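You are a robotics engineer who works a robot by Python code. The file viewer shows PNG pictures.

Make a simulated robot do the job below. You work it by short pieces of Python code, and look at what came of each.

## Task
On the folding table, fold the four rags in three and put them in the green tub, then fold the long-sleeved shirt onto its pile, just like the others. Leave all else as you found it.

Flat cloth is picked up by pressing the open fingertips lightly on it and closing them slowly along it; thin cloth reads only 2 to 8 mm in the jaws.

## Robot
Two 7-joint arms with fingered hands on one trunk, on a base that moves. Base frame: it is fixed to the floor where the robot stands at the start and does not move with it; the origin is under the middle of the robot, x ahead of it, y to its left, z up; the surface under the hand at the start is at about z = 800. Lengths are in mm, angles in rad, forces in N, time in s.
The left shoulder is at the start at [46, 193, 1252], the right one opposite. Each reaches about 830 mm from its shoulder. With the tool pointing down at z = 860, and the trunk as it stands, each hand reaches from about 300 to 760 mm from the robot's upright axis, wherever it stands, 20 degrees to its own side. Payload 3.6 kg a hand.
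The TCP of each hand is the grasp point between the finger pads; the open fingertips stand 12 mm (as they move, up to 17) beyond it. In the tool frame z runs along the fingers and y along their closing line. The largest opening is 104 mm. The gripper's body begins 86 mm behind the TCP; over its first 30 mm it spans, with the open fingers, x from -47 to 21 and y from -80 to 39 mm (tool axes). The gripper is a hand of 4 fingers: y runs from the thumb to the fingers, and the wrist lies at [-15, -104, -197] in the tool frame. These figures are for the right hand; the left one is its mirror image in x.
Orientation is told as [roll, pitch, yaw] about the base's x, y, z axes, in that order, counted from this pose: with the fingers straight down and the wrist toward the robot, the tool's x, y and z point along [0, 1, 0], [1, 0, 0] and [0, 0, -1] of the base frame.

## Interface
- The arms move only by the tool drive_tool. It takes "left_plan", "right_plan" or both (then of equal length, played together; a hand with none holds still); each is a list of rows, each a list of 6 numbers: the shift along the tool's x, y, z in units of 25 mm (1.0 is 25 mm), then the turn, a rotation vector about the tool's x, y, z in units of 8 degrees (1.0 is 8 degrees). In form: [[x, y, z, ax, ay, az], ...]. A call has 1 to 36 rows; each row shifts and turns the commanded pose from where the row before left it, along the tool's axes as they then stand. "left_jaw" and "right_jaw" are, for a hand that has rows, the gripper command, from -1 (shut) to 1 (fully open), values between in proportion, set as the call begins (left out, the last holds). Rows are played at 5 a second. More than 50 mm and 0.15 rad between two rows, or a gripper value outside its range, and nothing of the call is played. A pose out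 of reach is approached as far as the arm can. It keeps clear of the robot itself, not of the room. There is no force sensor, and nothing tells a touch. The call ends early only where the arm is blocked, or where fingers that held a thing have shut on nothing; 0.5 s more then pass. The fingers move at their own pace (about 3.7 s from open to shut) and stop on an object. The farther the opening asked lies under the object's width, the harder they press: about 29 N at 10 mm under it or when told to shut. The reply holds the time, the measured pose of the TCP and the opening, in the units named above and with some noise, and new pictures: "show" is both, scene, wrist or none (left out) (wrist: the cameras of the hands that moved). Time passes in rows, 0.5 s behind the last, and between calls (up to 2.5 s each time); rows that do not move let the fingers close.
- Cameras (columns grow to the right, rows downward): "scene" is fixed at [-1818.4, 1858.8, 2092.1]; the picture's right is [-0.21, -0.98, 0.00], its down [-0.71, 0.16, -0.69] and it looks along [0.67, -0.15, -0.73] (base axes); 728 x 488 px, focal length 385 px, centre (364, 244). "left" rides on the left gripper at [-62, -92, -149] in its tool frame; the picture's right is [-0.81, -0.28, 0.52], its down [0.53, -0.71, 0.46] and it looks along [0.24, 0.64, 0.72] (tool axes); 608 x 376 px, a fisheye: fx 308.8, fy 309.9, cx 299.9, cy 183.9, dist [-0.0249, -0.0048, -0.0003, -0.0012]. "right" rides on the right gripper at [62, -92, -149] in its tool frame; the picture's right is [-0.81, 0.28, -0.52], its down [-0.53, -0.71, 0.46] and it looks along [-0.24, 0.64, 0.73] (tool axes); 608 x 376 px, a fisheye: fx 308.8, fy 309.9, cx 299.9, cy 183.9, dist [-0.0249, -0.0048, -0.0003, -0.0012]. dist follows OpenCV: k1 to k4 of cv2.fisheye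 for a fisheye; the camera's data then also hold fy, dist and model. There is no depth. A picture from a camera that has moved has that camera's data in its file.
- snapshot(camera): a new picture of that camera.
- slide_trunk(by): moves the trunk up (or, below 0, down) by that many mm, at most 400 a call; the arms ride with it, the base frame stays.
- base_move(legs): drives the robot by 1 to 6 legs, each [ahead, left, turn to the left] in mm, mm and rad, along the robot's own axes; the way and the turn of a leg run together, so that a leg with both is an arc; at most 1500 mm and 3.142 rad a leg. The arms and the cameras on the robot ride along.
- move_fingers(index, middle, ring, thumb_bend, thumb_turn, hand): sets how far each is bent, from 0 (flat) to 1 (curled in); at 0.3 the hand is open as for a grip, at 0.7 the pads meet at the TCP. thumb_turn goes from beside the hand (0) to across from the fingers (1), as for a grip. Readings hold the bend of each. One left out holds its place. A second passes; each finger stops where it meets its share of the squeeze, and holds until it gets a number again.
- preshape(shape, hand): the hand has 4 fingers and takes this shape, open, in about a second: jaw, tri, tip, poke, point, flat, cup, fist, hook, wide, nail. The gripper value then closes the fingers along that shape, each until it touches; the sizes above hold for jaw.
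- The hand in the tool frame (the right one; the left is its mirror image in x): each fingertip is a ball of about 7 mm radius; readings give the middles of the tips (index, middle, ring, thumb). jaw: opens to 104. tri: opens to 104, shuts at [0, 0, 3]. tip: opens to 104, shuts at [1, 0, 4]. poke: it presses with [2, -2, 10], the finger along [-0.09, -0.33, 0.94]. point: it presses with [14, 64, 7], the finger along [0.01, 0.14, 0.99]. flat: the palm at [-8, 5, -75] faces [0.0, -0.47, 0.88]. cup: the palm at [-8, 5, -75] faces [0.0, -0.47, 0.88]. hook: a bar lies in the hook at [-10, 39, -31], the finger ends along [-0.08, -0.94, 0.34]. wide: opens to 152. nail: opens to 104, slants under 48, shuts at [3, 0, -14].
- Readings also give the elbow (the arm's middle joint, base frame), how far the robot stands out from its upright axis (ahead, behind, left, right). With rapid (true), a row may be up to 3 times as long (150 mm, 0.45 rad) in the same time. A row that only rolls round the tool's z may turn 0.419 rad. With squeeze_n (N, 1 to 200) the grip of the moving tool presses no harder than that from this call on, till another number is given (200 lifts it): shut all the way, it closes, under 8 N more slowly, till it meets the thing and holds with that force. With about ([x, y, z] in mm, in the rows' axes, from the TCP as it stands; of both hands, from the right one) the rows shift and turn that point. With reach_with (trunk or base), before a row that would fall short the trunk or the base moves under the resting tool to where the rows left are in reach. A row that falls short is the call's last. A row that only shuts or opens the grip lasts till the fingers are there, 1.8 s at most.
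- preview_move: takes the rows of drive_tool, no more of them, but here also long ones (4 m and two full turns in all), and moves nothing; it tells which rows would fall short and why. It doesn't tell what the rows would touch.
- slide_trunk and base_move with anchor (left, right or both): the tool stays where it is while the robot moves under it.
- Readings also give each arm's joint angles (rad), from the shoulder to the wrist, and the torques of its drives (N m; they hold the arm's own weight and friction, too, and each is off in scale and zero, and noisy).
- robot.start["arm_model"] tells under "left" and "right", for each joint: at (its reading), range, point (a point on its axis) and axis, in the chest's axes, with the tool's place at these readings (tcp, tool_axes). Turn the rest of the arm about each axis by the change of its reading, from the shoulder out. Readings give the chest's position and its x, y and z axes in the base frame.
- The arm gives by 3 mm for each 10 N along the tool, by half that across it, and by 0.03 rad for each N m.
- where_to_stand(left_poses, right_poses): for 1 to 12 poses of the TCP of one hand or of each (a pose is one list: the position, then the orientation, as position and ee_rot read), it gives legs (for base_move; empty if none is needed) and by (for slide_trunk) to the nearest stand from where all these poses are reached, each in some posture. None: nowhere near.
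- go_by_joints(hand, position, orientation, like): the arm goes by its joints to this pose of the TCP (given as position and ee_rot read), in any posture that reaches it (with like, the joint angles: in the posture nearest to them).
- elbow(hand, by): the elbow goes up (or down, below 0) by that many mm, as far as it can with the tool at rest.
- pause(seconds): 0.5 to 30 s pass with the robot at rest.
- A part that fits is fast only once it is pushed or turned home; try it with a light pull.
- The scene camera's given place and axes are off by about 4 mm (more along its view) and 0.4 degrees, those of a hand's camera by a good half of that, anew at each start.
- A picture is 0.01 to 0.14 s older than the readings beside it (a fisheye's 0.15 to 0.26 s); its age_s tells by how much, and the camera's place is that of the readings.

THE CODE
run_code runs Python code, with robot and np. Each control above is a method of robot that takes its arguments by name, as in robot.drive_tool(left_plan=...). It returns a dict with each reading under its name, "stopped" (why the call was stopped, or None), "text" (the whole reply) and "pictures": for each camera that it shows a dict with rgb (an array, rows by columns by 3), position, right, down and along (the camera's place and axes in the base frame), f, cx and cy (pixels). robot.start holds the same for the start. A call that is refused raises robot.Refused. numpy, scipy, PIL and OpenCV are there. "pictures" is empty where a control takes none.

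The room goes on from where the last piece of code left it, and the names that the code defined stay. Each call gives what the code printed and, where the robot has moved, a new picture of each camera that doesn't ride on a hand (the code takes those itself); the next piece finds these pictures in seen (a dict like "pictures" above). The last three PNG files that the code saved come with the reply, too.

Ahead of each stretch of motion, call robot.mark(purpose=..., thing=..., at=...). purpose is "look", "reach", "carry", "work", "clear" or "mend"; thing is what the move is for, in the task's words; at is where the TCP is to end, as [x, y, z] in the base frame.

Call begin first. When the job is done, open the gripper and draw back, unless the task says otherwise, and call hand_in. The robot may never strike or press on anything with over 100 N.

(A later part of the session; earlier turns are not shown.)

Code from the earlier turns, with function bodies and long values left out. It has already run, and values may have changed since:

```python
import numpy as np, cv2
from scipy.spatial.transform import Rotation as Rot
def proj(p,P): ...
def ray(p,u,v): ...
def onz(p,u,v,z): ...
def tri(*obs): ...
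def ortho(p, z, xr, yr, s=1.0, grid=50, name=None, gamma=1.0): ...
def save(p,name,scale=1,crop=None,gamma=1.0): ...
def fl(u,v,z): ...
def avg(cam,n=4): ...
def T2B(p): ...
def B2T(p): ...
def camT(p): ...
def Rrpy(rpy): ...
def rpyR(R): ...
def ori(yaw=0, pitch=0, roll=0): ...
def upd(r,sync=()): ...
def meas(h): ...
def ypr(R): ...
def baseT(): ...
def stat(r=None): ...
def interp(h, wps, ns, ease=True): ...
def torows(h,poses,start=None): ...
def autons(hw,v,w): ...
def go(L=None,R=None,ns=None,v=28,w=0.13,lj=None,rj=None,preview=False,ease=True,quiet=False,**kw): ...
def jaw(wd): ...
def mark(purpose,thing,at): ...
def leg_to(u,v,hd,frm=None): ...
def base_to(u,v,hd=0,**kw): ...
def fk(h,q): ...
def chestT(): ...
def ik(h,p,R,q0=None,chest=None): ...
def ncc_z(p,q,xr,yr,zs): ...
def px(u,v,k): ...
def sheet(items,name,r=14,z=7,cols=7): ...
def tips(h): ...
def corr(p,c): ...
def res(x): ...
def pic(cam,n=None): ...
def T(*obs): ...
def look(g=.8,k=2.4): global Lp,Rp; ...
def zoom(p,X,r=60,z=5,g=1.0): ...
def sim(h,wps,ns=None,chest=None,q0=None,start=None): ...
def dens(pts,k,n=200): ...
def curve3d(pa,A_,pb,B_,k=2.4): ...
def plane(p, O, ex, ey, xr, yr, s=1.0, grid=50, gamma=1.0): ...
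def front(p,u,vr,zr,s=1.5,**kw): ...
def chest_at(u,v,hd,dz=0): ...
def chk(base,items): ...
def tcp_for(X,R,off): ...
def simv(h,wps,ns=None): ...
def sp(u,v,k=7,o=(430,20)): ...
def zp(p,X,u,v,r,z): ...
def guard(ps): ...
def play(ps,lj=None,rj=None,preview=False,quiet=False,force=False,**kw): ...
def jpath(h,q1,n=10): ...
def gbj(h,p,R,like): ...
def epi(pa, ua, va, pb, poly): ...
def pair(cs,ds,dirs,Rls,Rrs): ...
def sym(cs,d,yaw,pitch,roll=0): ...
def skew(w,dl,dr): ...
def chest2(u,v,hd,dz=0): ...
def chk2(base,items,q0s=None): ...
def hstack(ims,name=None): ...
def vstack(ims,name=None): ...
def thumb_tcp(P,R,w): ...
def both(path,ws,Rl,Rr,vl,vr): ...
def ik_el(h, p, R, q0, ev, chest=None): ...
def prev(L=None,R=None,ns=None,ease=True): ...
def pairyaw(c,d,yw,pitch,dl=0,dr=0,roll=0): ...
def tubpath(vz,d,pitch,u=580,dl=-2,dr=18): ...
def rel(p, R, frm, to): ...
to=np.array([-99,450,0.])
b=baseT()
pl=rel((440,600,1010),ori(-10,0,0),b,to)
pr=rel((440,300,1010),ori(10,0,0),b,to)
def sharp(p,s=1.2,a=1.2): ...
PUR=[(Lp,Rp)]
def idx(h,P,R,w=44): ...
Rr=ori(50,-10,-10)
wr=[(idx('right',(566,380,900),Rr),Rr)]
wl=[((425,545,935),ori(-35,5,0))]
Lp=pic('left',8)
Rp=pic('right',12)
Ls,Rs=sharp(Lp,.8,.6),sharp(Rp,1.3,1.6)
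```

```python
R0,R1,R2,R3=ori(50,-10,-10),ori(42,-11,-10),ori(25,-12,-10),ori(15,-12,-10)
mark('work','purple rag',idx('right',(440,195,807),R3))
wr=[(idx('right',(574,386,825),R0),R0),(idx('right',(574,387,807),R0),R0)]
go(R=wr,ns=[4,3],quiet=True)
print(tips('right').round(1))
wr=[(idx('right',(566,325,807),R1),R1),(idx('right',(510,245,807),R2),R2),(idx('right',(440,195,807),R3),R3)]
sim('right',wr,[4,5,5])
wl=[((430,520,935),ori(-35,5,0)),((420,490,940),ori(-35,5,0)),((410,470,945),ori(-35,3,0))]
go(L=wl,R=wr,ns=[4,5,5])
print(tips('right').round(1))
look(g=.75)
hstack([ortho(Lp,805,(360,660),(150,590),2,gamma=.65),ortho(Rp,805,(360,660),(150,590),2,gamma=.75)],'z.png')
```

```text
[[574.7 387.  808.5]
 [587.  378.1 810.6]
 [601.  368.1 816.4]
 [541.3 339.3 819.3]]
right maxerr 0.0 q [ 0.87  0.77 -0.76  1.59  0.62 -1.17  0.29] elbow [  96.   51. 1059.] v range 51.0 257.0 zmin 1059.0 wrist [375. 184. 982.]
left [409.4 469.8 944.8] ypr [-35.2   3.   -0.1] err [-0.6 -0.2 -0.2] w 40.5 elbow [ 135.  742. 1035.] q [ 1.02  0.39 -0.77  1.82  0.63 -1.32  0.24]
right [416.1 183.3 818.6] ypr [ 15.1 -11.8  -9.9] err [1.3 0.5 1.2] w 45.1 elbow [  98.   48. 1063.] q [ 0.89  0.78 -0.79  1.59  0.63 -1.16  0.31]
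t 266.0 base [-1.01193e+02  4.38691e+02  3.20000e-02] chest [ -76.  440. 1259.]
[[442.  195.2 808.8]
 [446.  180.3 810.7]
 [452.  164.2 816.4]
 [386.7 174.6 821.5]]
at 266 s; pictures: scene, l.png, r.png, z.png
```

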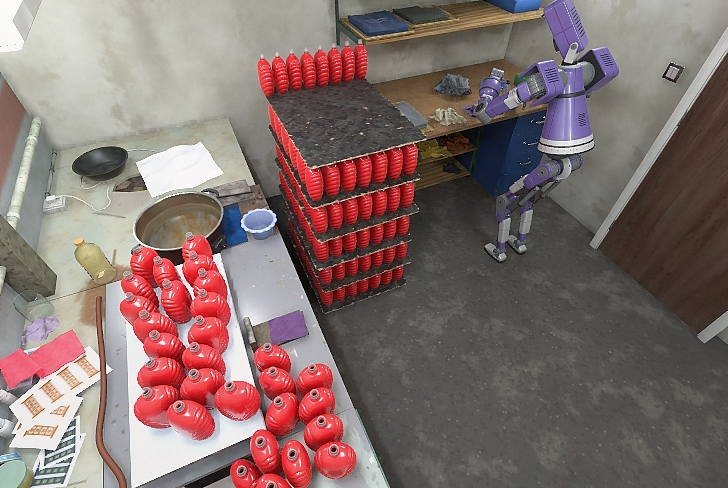

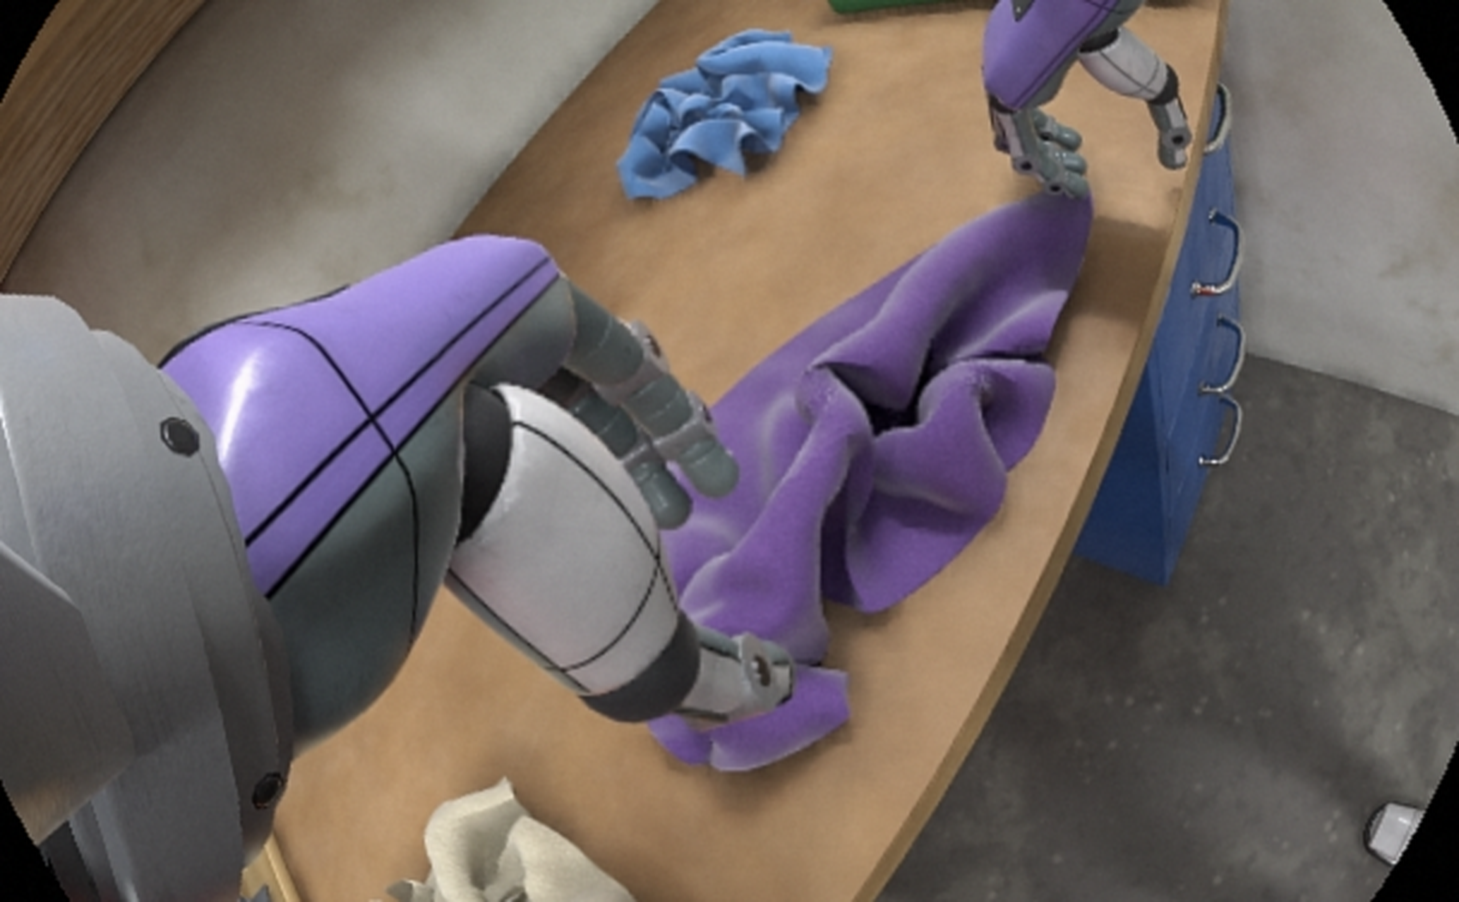

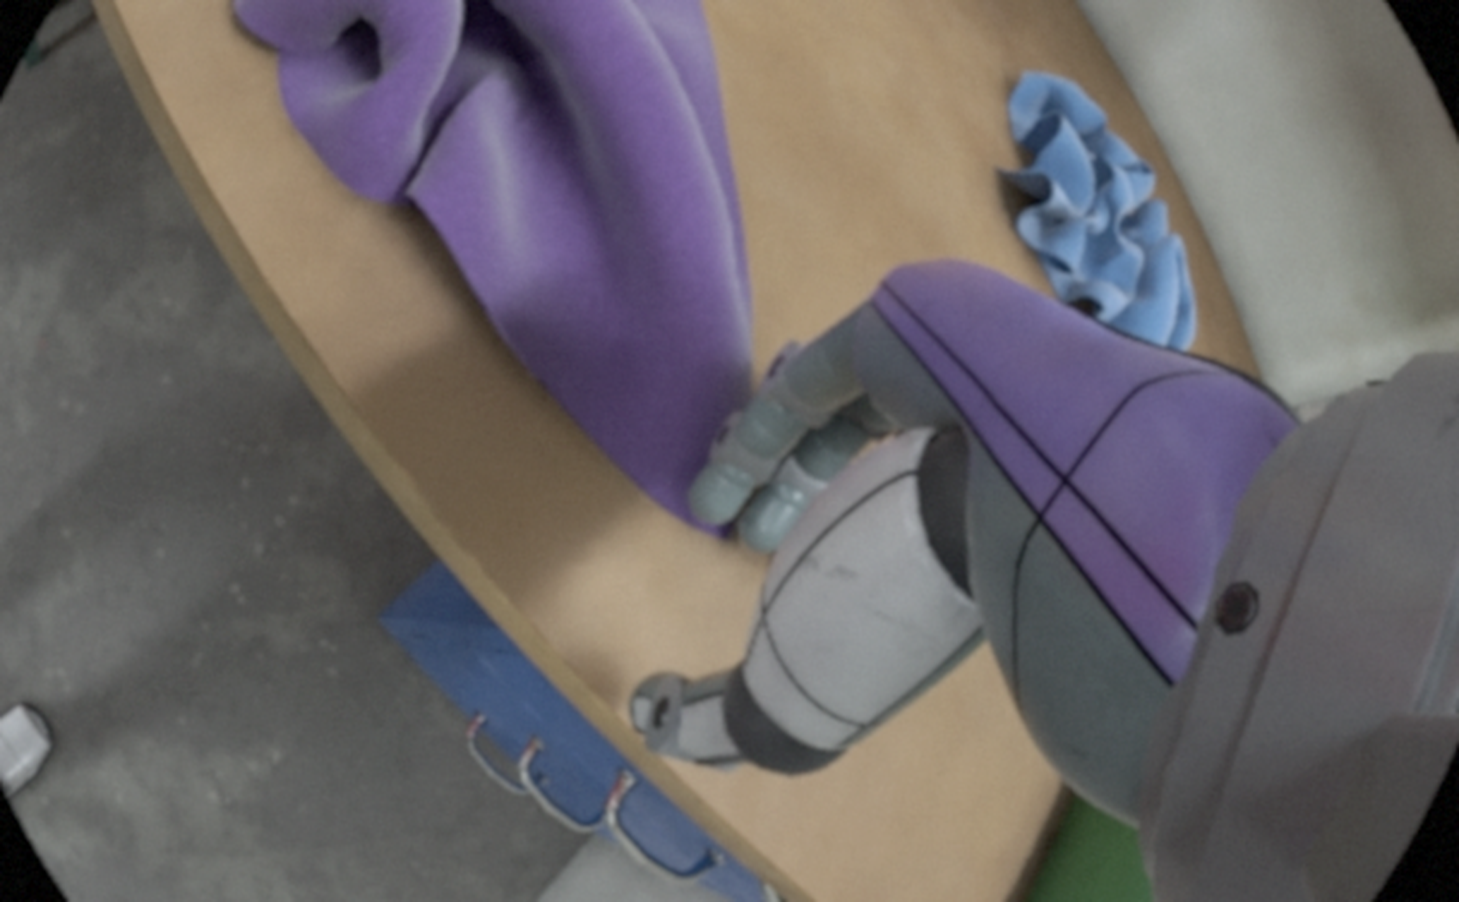

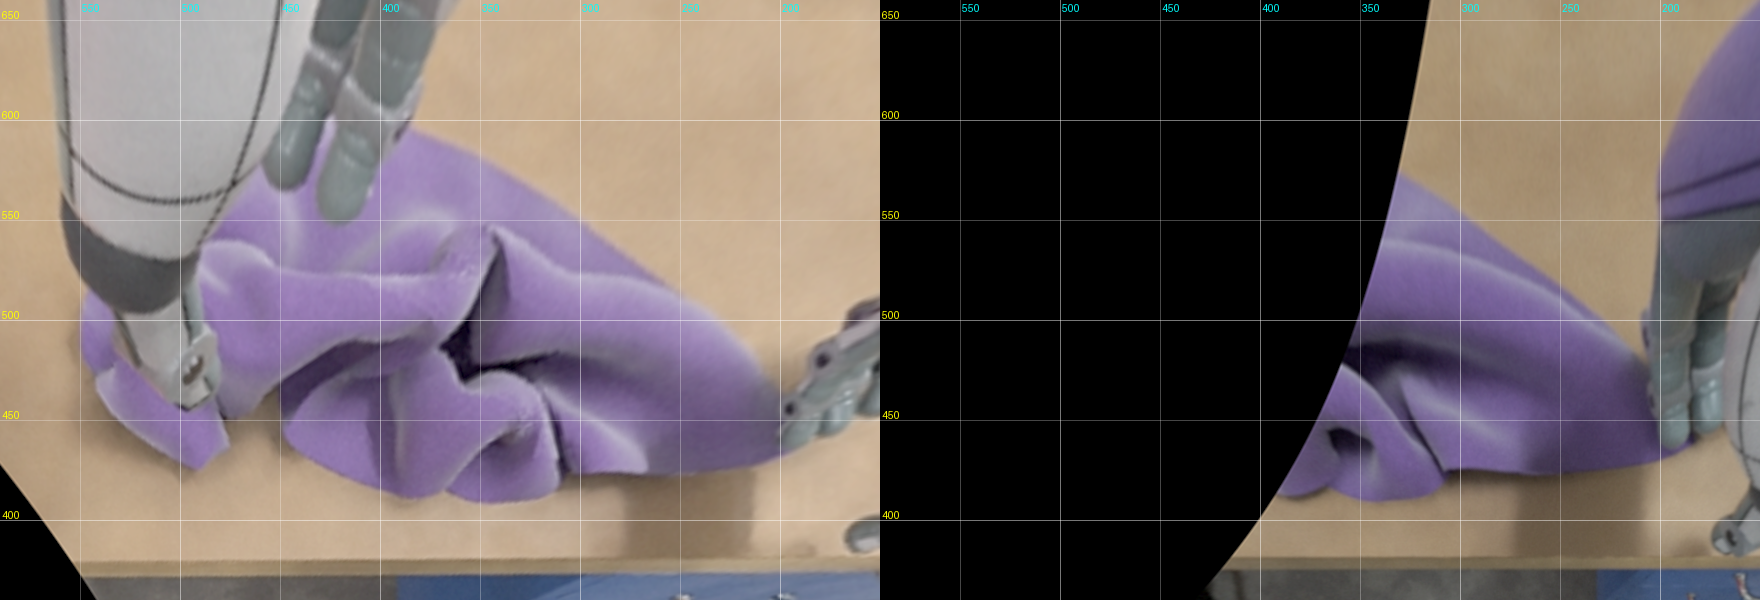

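```python
wl=[((380,450,868),ori(-22,33,0))]
sim('left',wl)
mark('reach','purple rag',(380,450,868))
go(L=wl,ns=[5])
Lp=pic('left',8); save(sharp(Lp,.8,.6),'l.png',2.4,gamma=.6)
hstack([zoom(sharp(Lp,.8,.6),np.array([425,370,810.]),100,7,.55)],'z.png')
```

```text
left maxerr 0.0 q [ 0.4   0.3  -0.65  1.9  -0.21 -0.61  0.52] elbow [-25. 711. 951.] v range 711.0 749.0 zmin 951.0 wrist [253. 518. 958.]
left [379.4 450.1 867.6] ypr [-22.2  32.9   0.1] err [-0.6  0.1 -0.4] w 40.8 elbow [-20. 719. 954.] q [ 0.42  0.33 -0.68  1.9  -0.24 -0.62  0.58]
right [416.1 183.1 819. ] ypr [ 15.1 -11.8  -9.9] err [1.2 0.3 1.6] w 44.6 elbow [  98.   48. 1063.] q [ 0.89  0.78 -0.79  1.59  0.63 -1.16  0.31]
t 267.6 base [-1.01213e+02  4.38593e+02  3.20000e-02] chest [ -76.  441. 1258.]
at 268 s; pictures: scene, l.png, z.png
```

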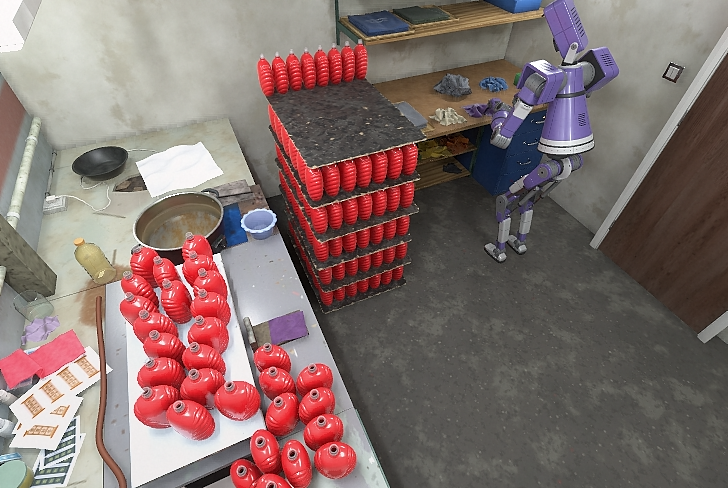

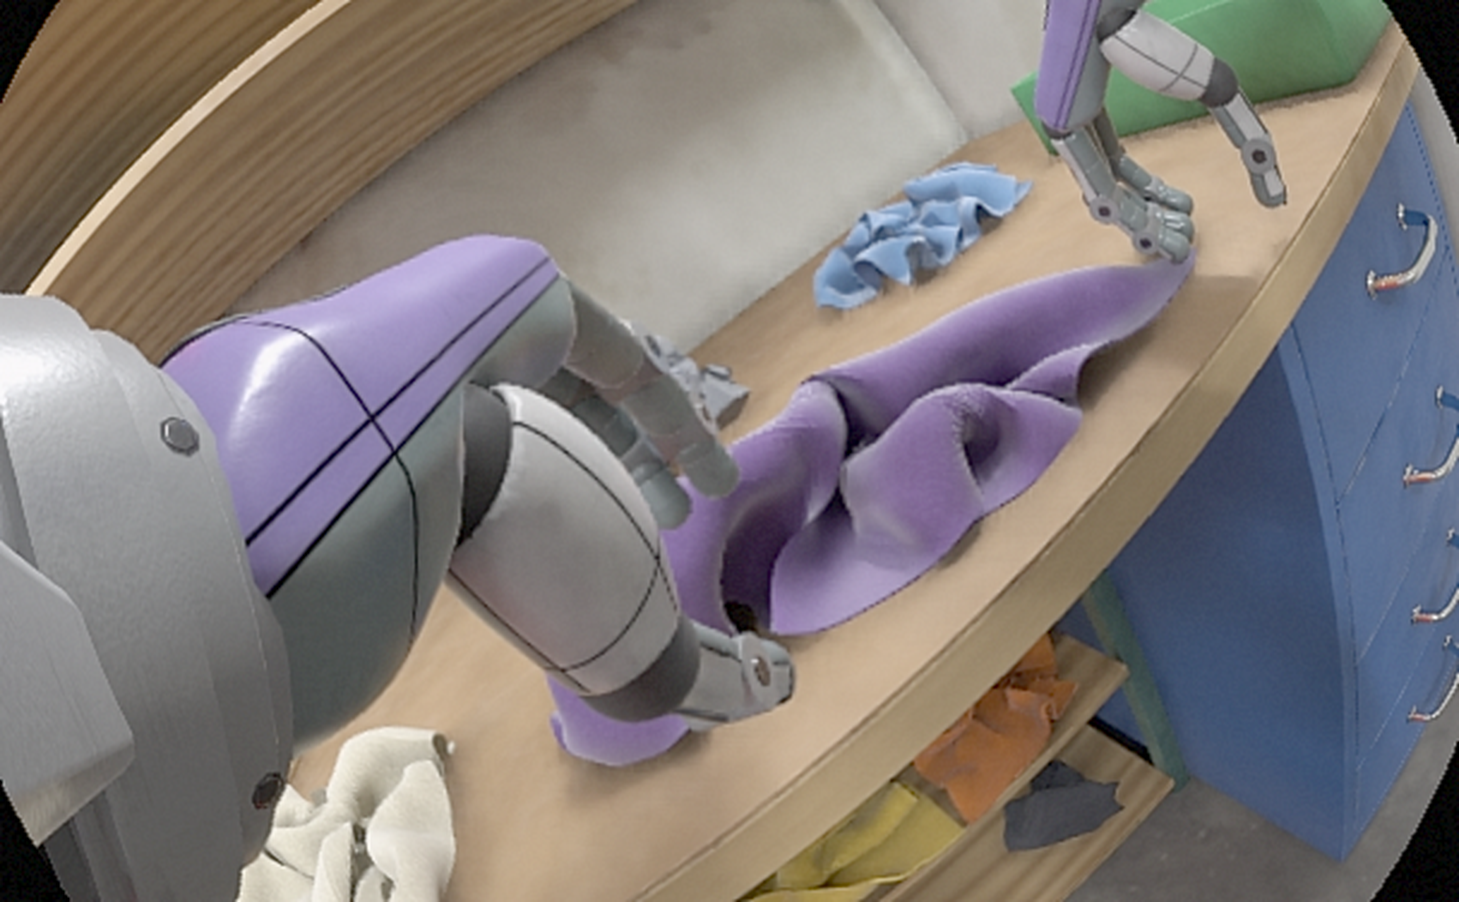

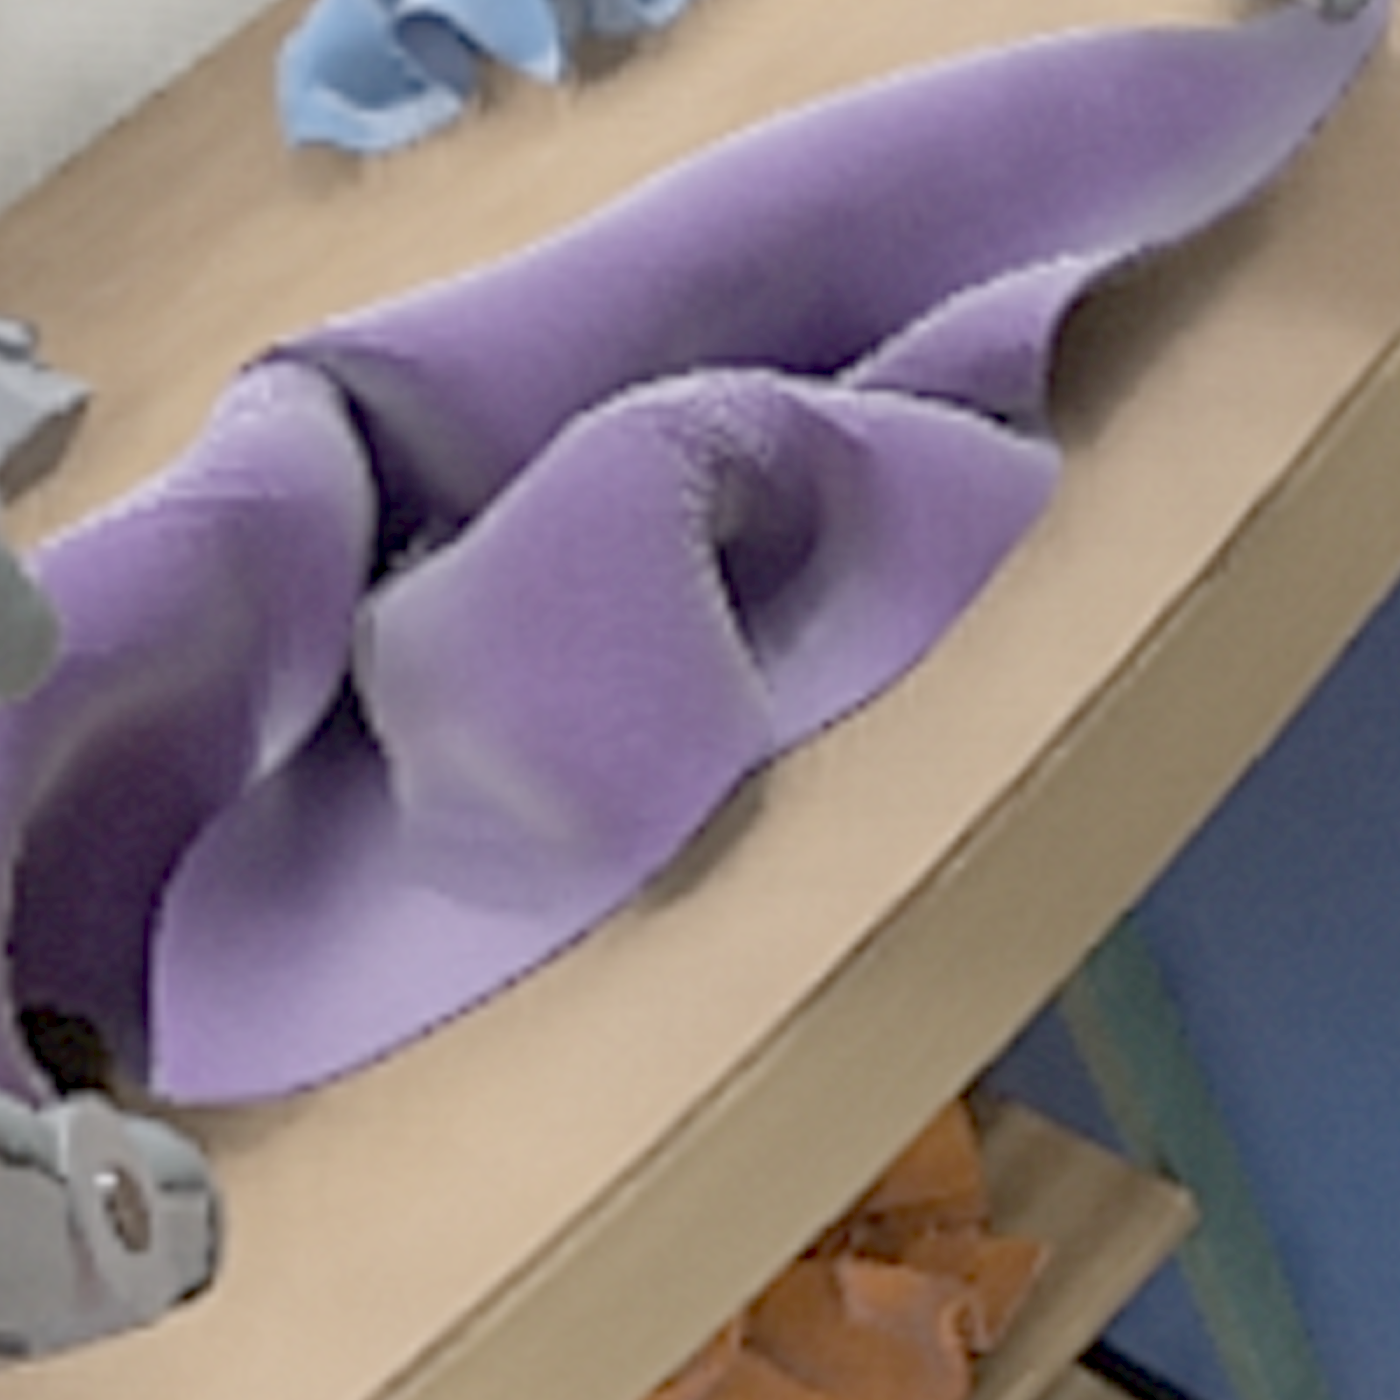

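```python
L0=ori(0,-11,10)
print(onz(Lp,*zp(Lp,np.array([425,370,810.]),160,1100,100,7),803).round(),onz(Lp,*zp(Lp,np.array([425,370,810.]),330,1000,100,7),805).round(),onz(Lp,*zp(Lp,np.array([425,370,810.]),1060,460,100,7),803).round())
wl=[(idx('left',(432,428,850),L0,41),L0),(idx('left',(437,426,820),L0,41),L0),(idx('left',(437,426,807),L0,41),L0)]
mark('work','purple rag',wl[-1][0])
go(L=wl,ns=[7,2,2],quiet=True)
print(tips('left').round(1))
R4=ori(12,-12,-10)
go(L=[(idx('left',(428,440,807),L0,41),L0)],R=[(idx('right',(420,125,807),R4),R4)],ns=[5])
look(g=.75)
hstack([ortho(Lp,805,(360,660),(100,540),2,gamma=.65),ortho(Rp,805,(360,660),(100,540),2,gamma=.75)],'z.png')
```

```text
[452. 450. 803.] [440. 426. 805.] [416. 313. 803.]
[[437.4 428.5 808.3]
 [439.3 443.2 811. ]
 [441.1 458.5 817.5]
 [381.  432.9 821.5]]
left [402.5 444.4 818.4] ypr [ -0.1 -10.4   9.9] err [ 0.6 -0.9  1.7] w 43.2 elbow [ 131.  629. 1006.] q [ 0.95  0.04 -0.88  1.37  0.05 -1.52  0.73]
right [395.  114.8 818.8] ypr [ 12.  -11.6  -9.9] err [0.7 0.7 1.4] w 45.1 elbow [  68.   10. 1086.] q [ 0.82  0.95 -0.75  1.62  0.73 -1.05  0.3 ]
t 271.8 base [-1.01213e+02  4.38593e+02  3.20000e-02] chest [ -76.  440. 1258.]
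at 272 s; pictures: scene, l.png, r.png, z.png
```

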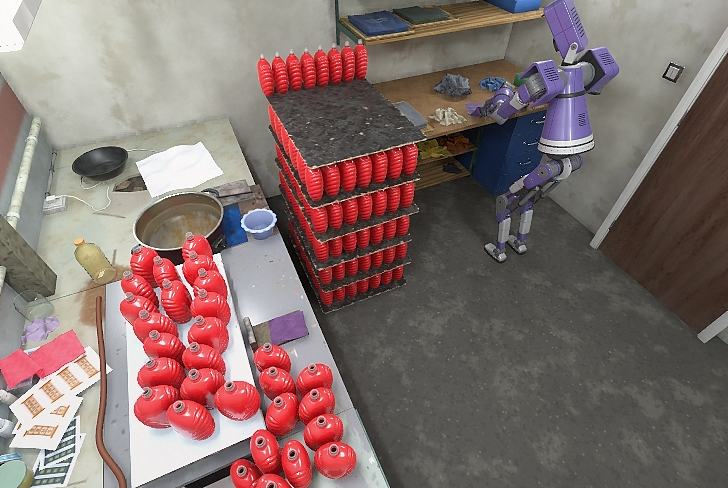

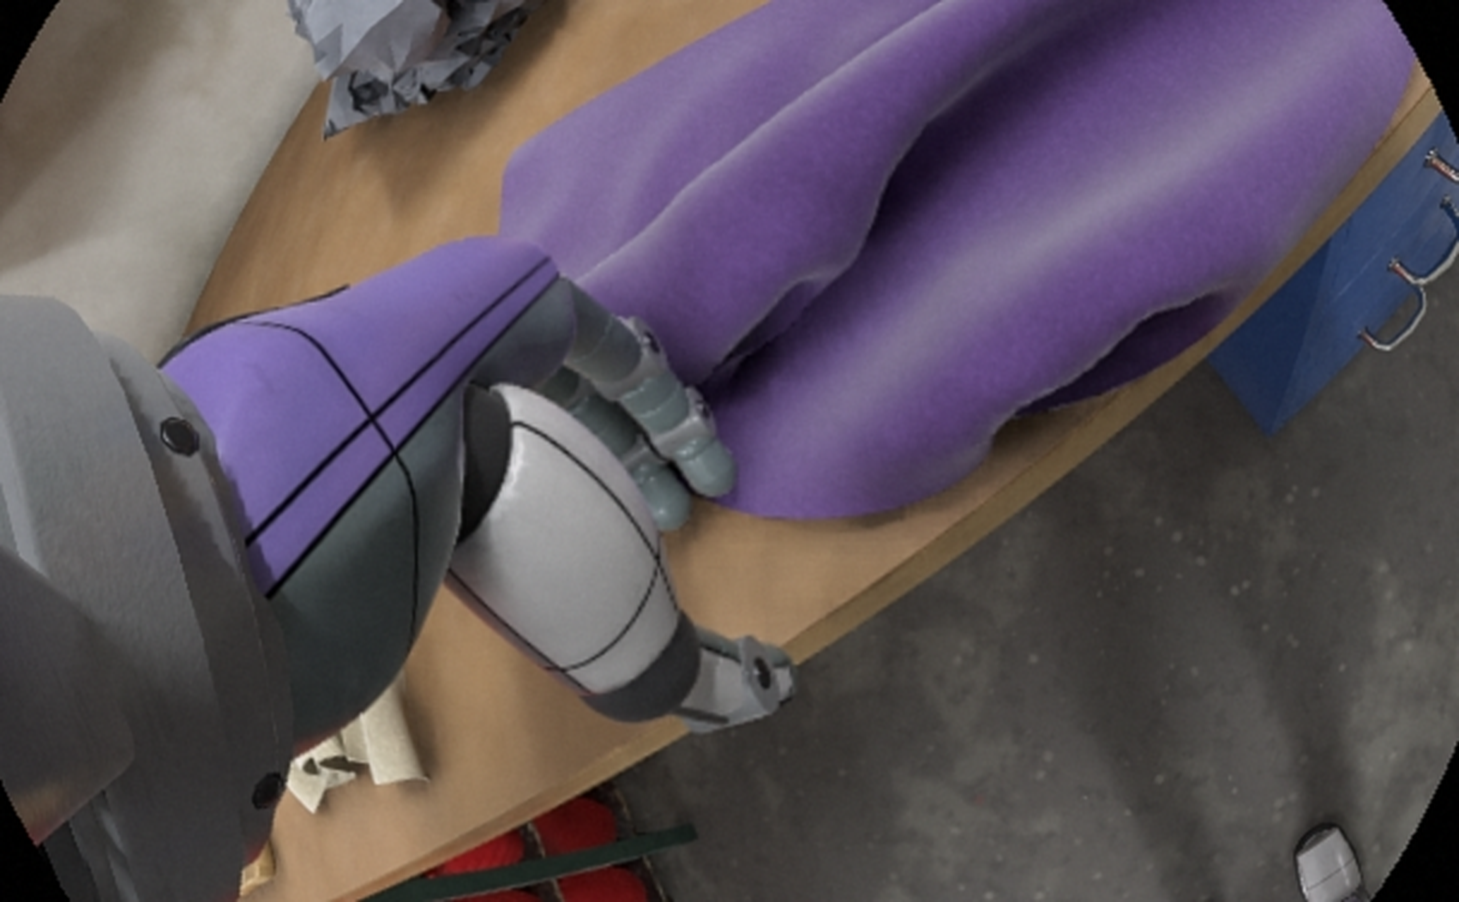

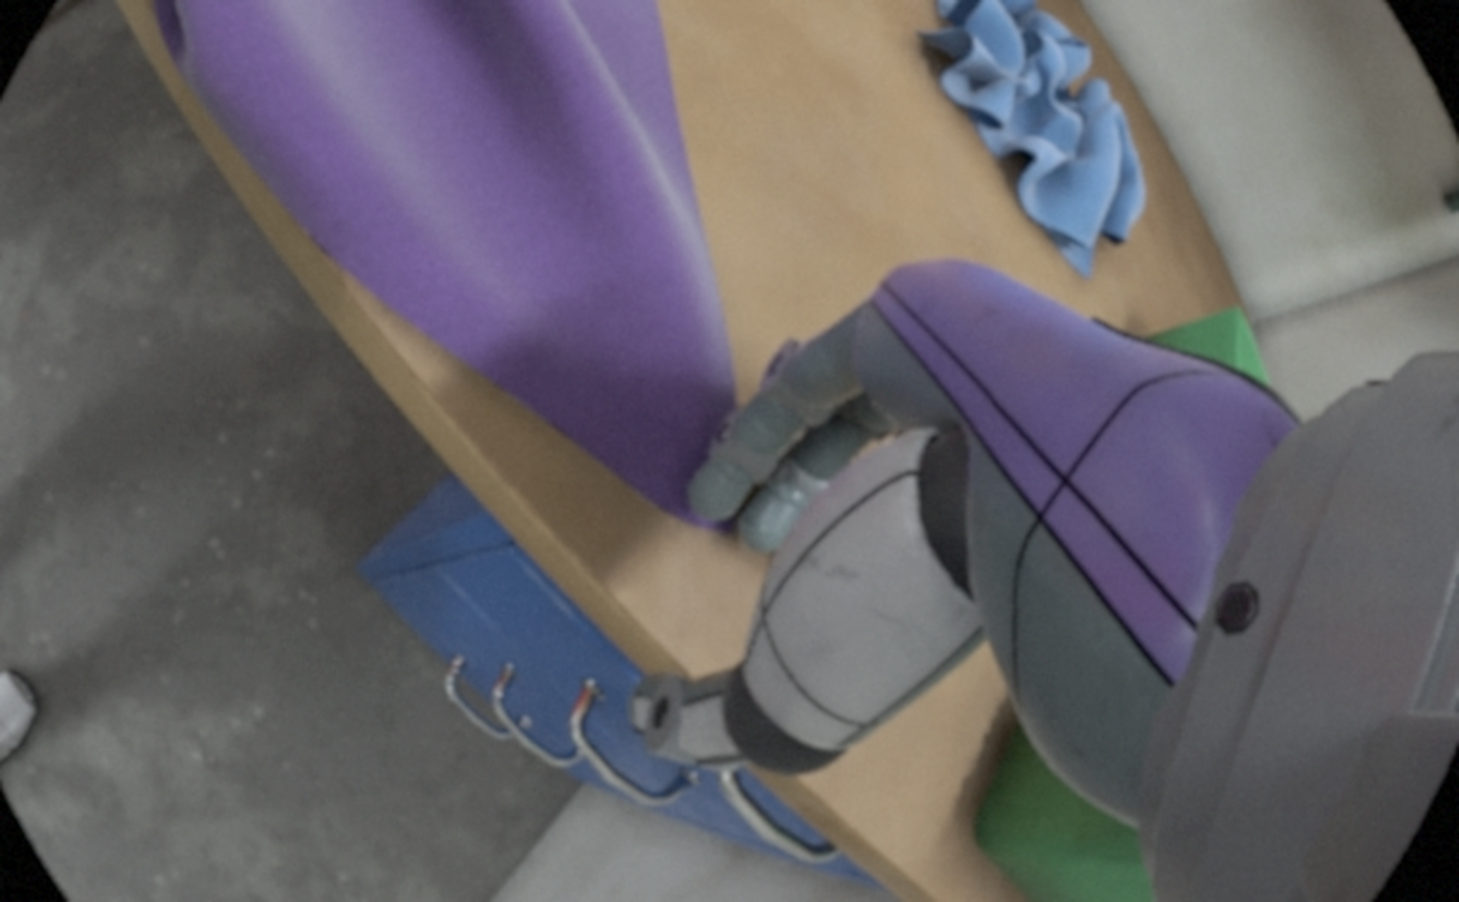

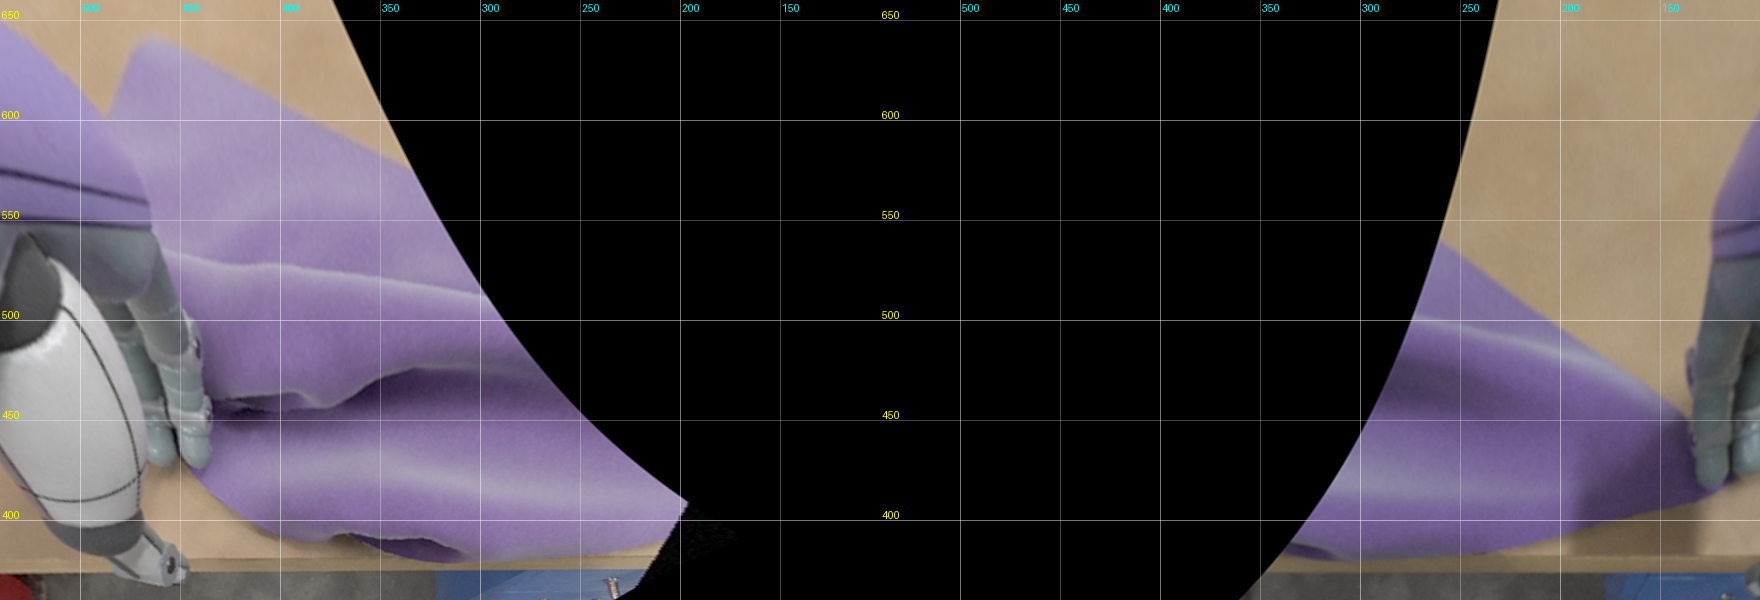

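```python
for P,R in [((540,425,807),ori(-35,-7,10)),((560,415,807),ori(-45,-7,10)),((580,410,807),ori(-55,-7,10)),((600,400,807),ori(-60,-5,12))]:
    sim('left',[(idx('left',P,R,43),R)])
for P,R in [((500,125,807),ori(25,-8,-10)),((530,125,807),ori(30,-8,-10))]:
    sim('right',[(idx('right',P,R),R)])
S=pic('scene',6); hstack([zoom(S,np.array([480,400,810.]),32,12,.8),zoom(sharp(Lp),np.array([390,340,805.]),65,6,.5)],'z.png')
```

```text
left maxerr 0.0 q [ 1.23 -0.04 -0.85  0.76  0.48 -0.95 -0.09] elbow [ 192.  608. 1072.] v range 608.0 635.0 zmin 1010.0 wrist [471. 465. 976.]
left maxerr 1.4 q [ 1.43 -0.23 -0.72  0.2   0.7  -0.73 -0.6 ] elbow [ 215.  554. 1133.] v range 554.0 636.0 zmin 1009.0 wrist [498. 467. 976.]
left maxerr 30.9 q [ 1.43 -0.21 -0.68  0.19  0.81 -0.71 -0.88] elbow [ 217.  562. 1133.] v range 551.0 638.0 zmin 1009.0 wrist [502. 477. 979.]
left maxerr 50.6 q [ 1.43 -0.2  -0.78  0.19  0.98 -0.64 -1.02] elbow [ 217.  562. 1131.] v range 553.0 639.0 zmin 1008.0 wrist [504. 476. 978.]
right maxerr 0.0 q [ 1.02  0.79 -0.78  1.21  0.94 -0.9  -0.23] elbow [ 120.   47. 1082.] v range 17.0 47.0 zmin 1081.0 wrist [427.  98. 978.]
right maxerr 0.0 q [ 1.12  0.69 -0.78  0.97  1.05 -0.89 -0.5 ] elbow [ 150.   74. 1086.] v range 13.0 74.0 zmin 1082.0 wrist [460.  92. 978.]
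at 272 s; pictures: z.png
```

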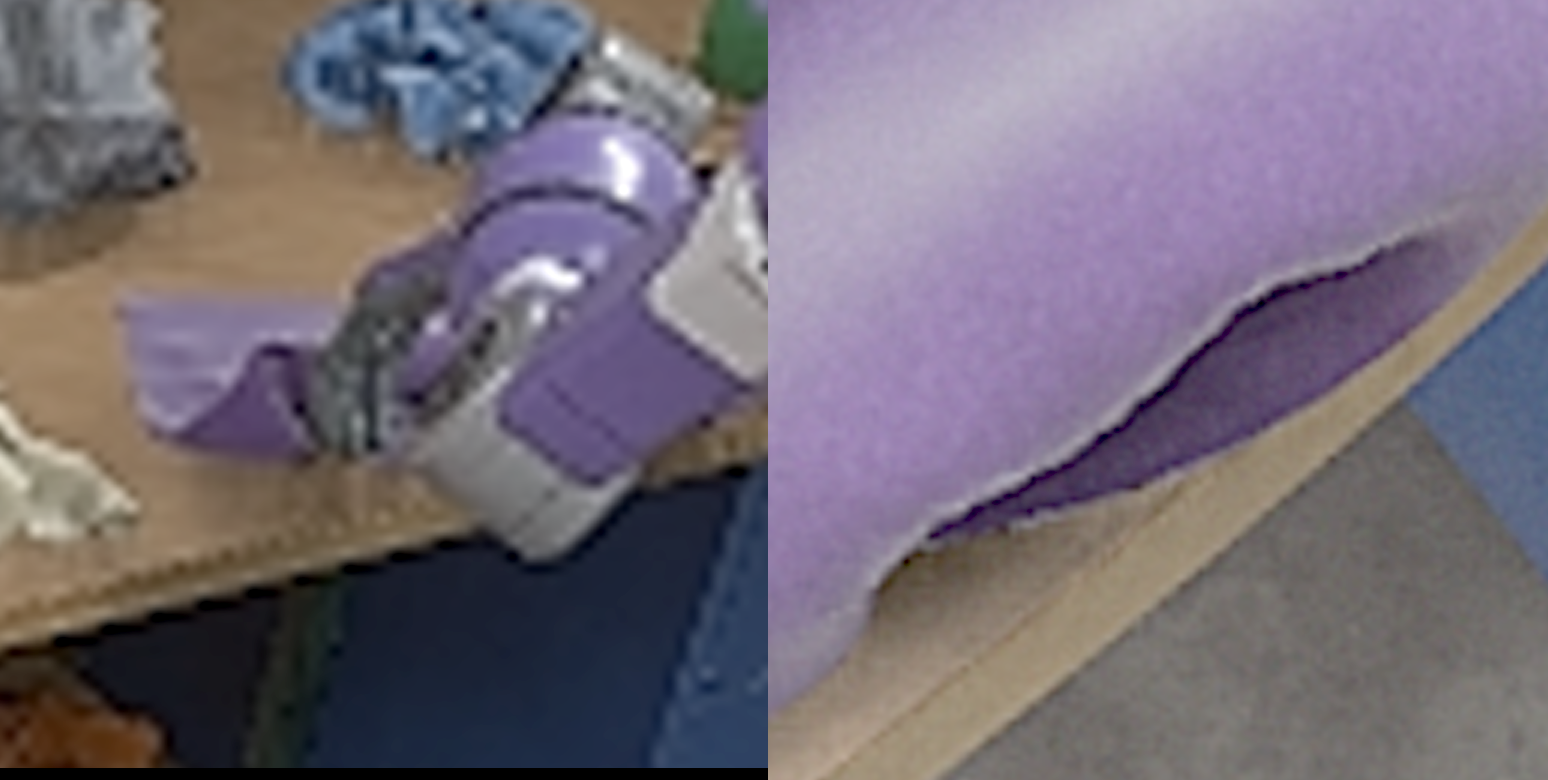

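```python
L1=ori(-35,-7,10); R5=ori(28,-8,-10)
wl=[(idx('left',(538,432,807),L1,43),L1)]; wr=[(idx('right',(515,100,807),R5,45),R5)]
sim('left',wl); sim('right',wr)
go(L=wl,R=wr,ns=[8])
look(g=.75)
hstack([ortho(Lp,805,(360,700),(60,540),1.9,gamma=.65),ortho(Rp,805,(360,700),(60,540),1.9,gamma=.75)],'z.png')
```

```text
left maxerr 0.0 q [ 1.22 -0.01 -0.85  0.8   0.49 -0.96 -0.08] elbow [ 190.  617. 1068.] v range 617.0 636.0 zmin 1010.0 wrist [469. 472. 976.]
right maxerr 0.0 q [ 1.07  0.76 -0.76  1.03  1.06 -0.88 -0.47] elbow [ 133.   55. 1087.] v range 13.0 55.0 zmin 1085.0 wrist [443.  69. 978.]
left [517.7 450.9 816.9] ypr [-35.2  -6.6  10.1] err [-0.7 -1.4  2. ] w 43.2 elbow [ 190.  618. 1067.] q [ 1.22 -0.01 -0.86  0.81  0.48 -0.96 -0.08]
right [492.5  83.3 817.6] ypr [28.2 -7.6 -9.9] err [0.3 1.4 2. ] w 45.1 elbow [ 133.   55. 1087.] q [ 1.07  0.76 -0.76  1.04  1.08 -0.88 -0.47]
t 274.0 base [-1.01213e+02  4.38593e+02  3.20000e-02] chest [ -77.  441. 1258.]
at 274 s; pictures: scene, l.png, r.png, z.png
```

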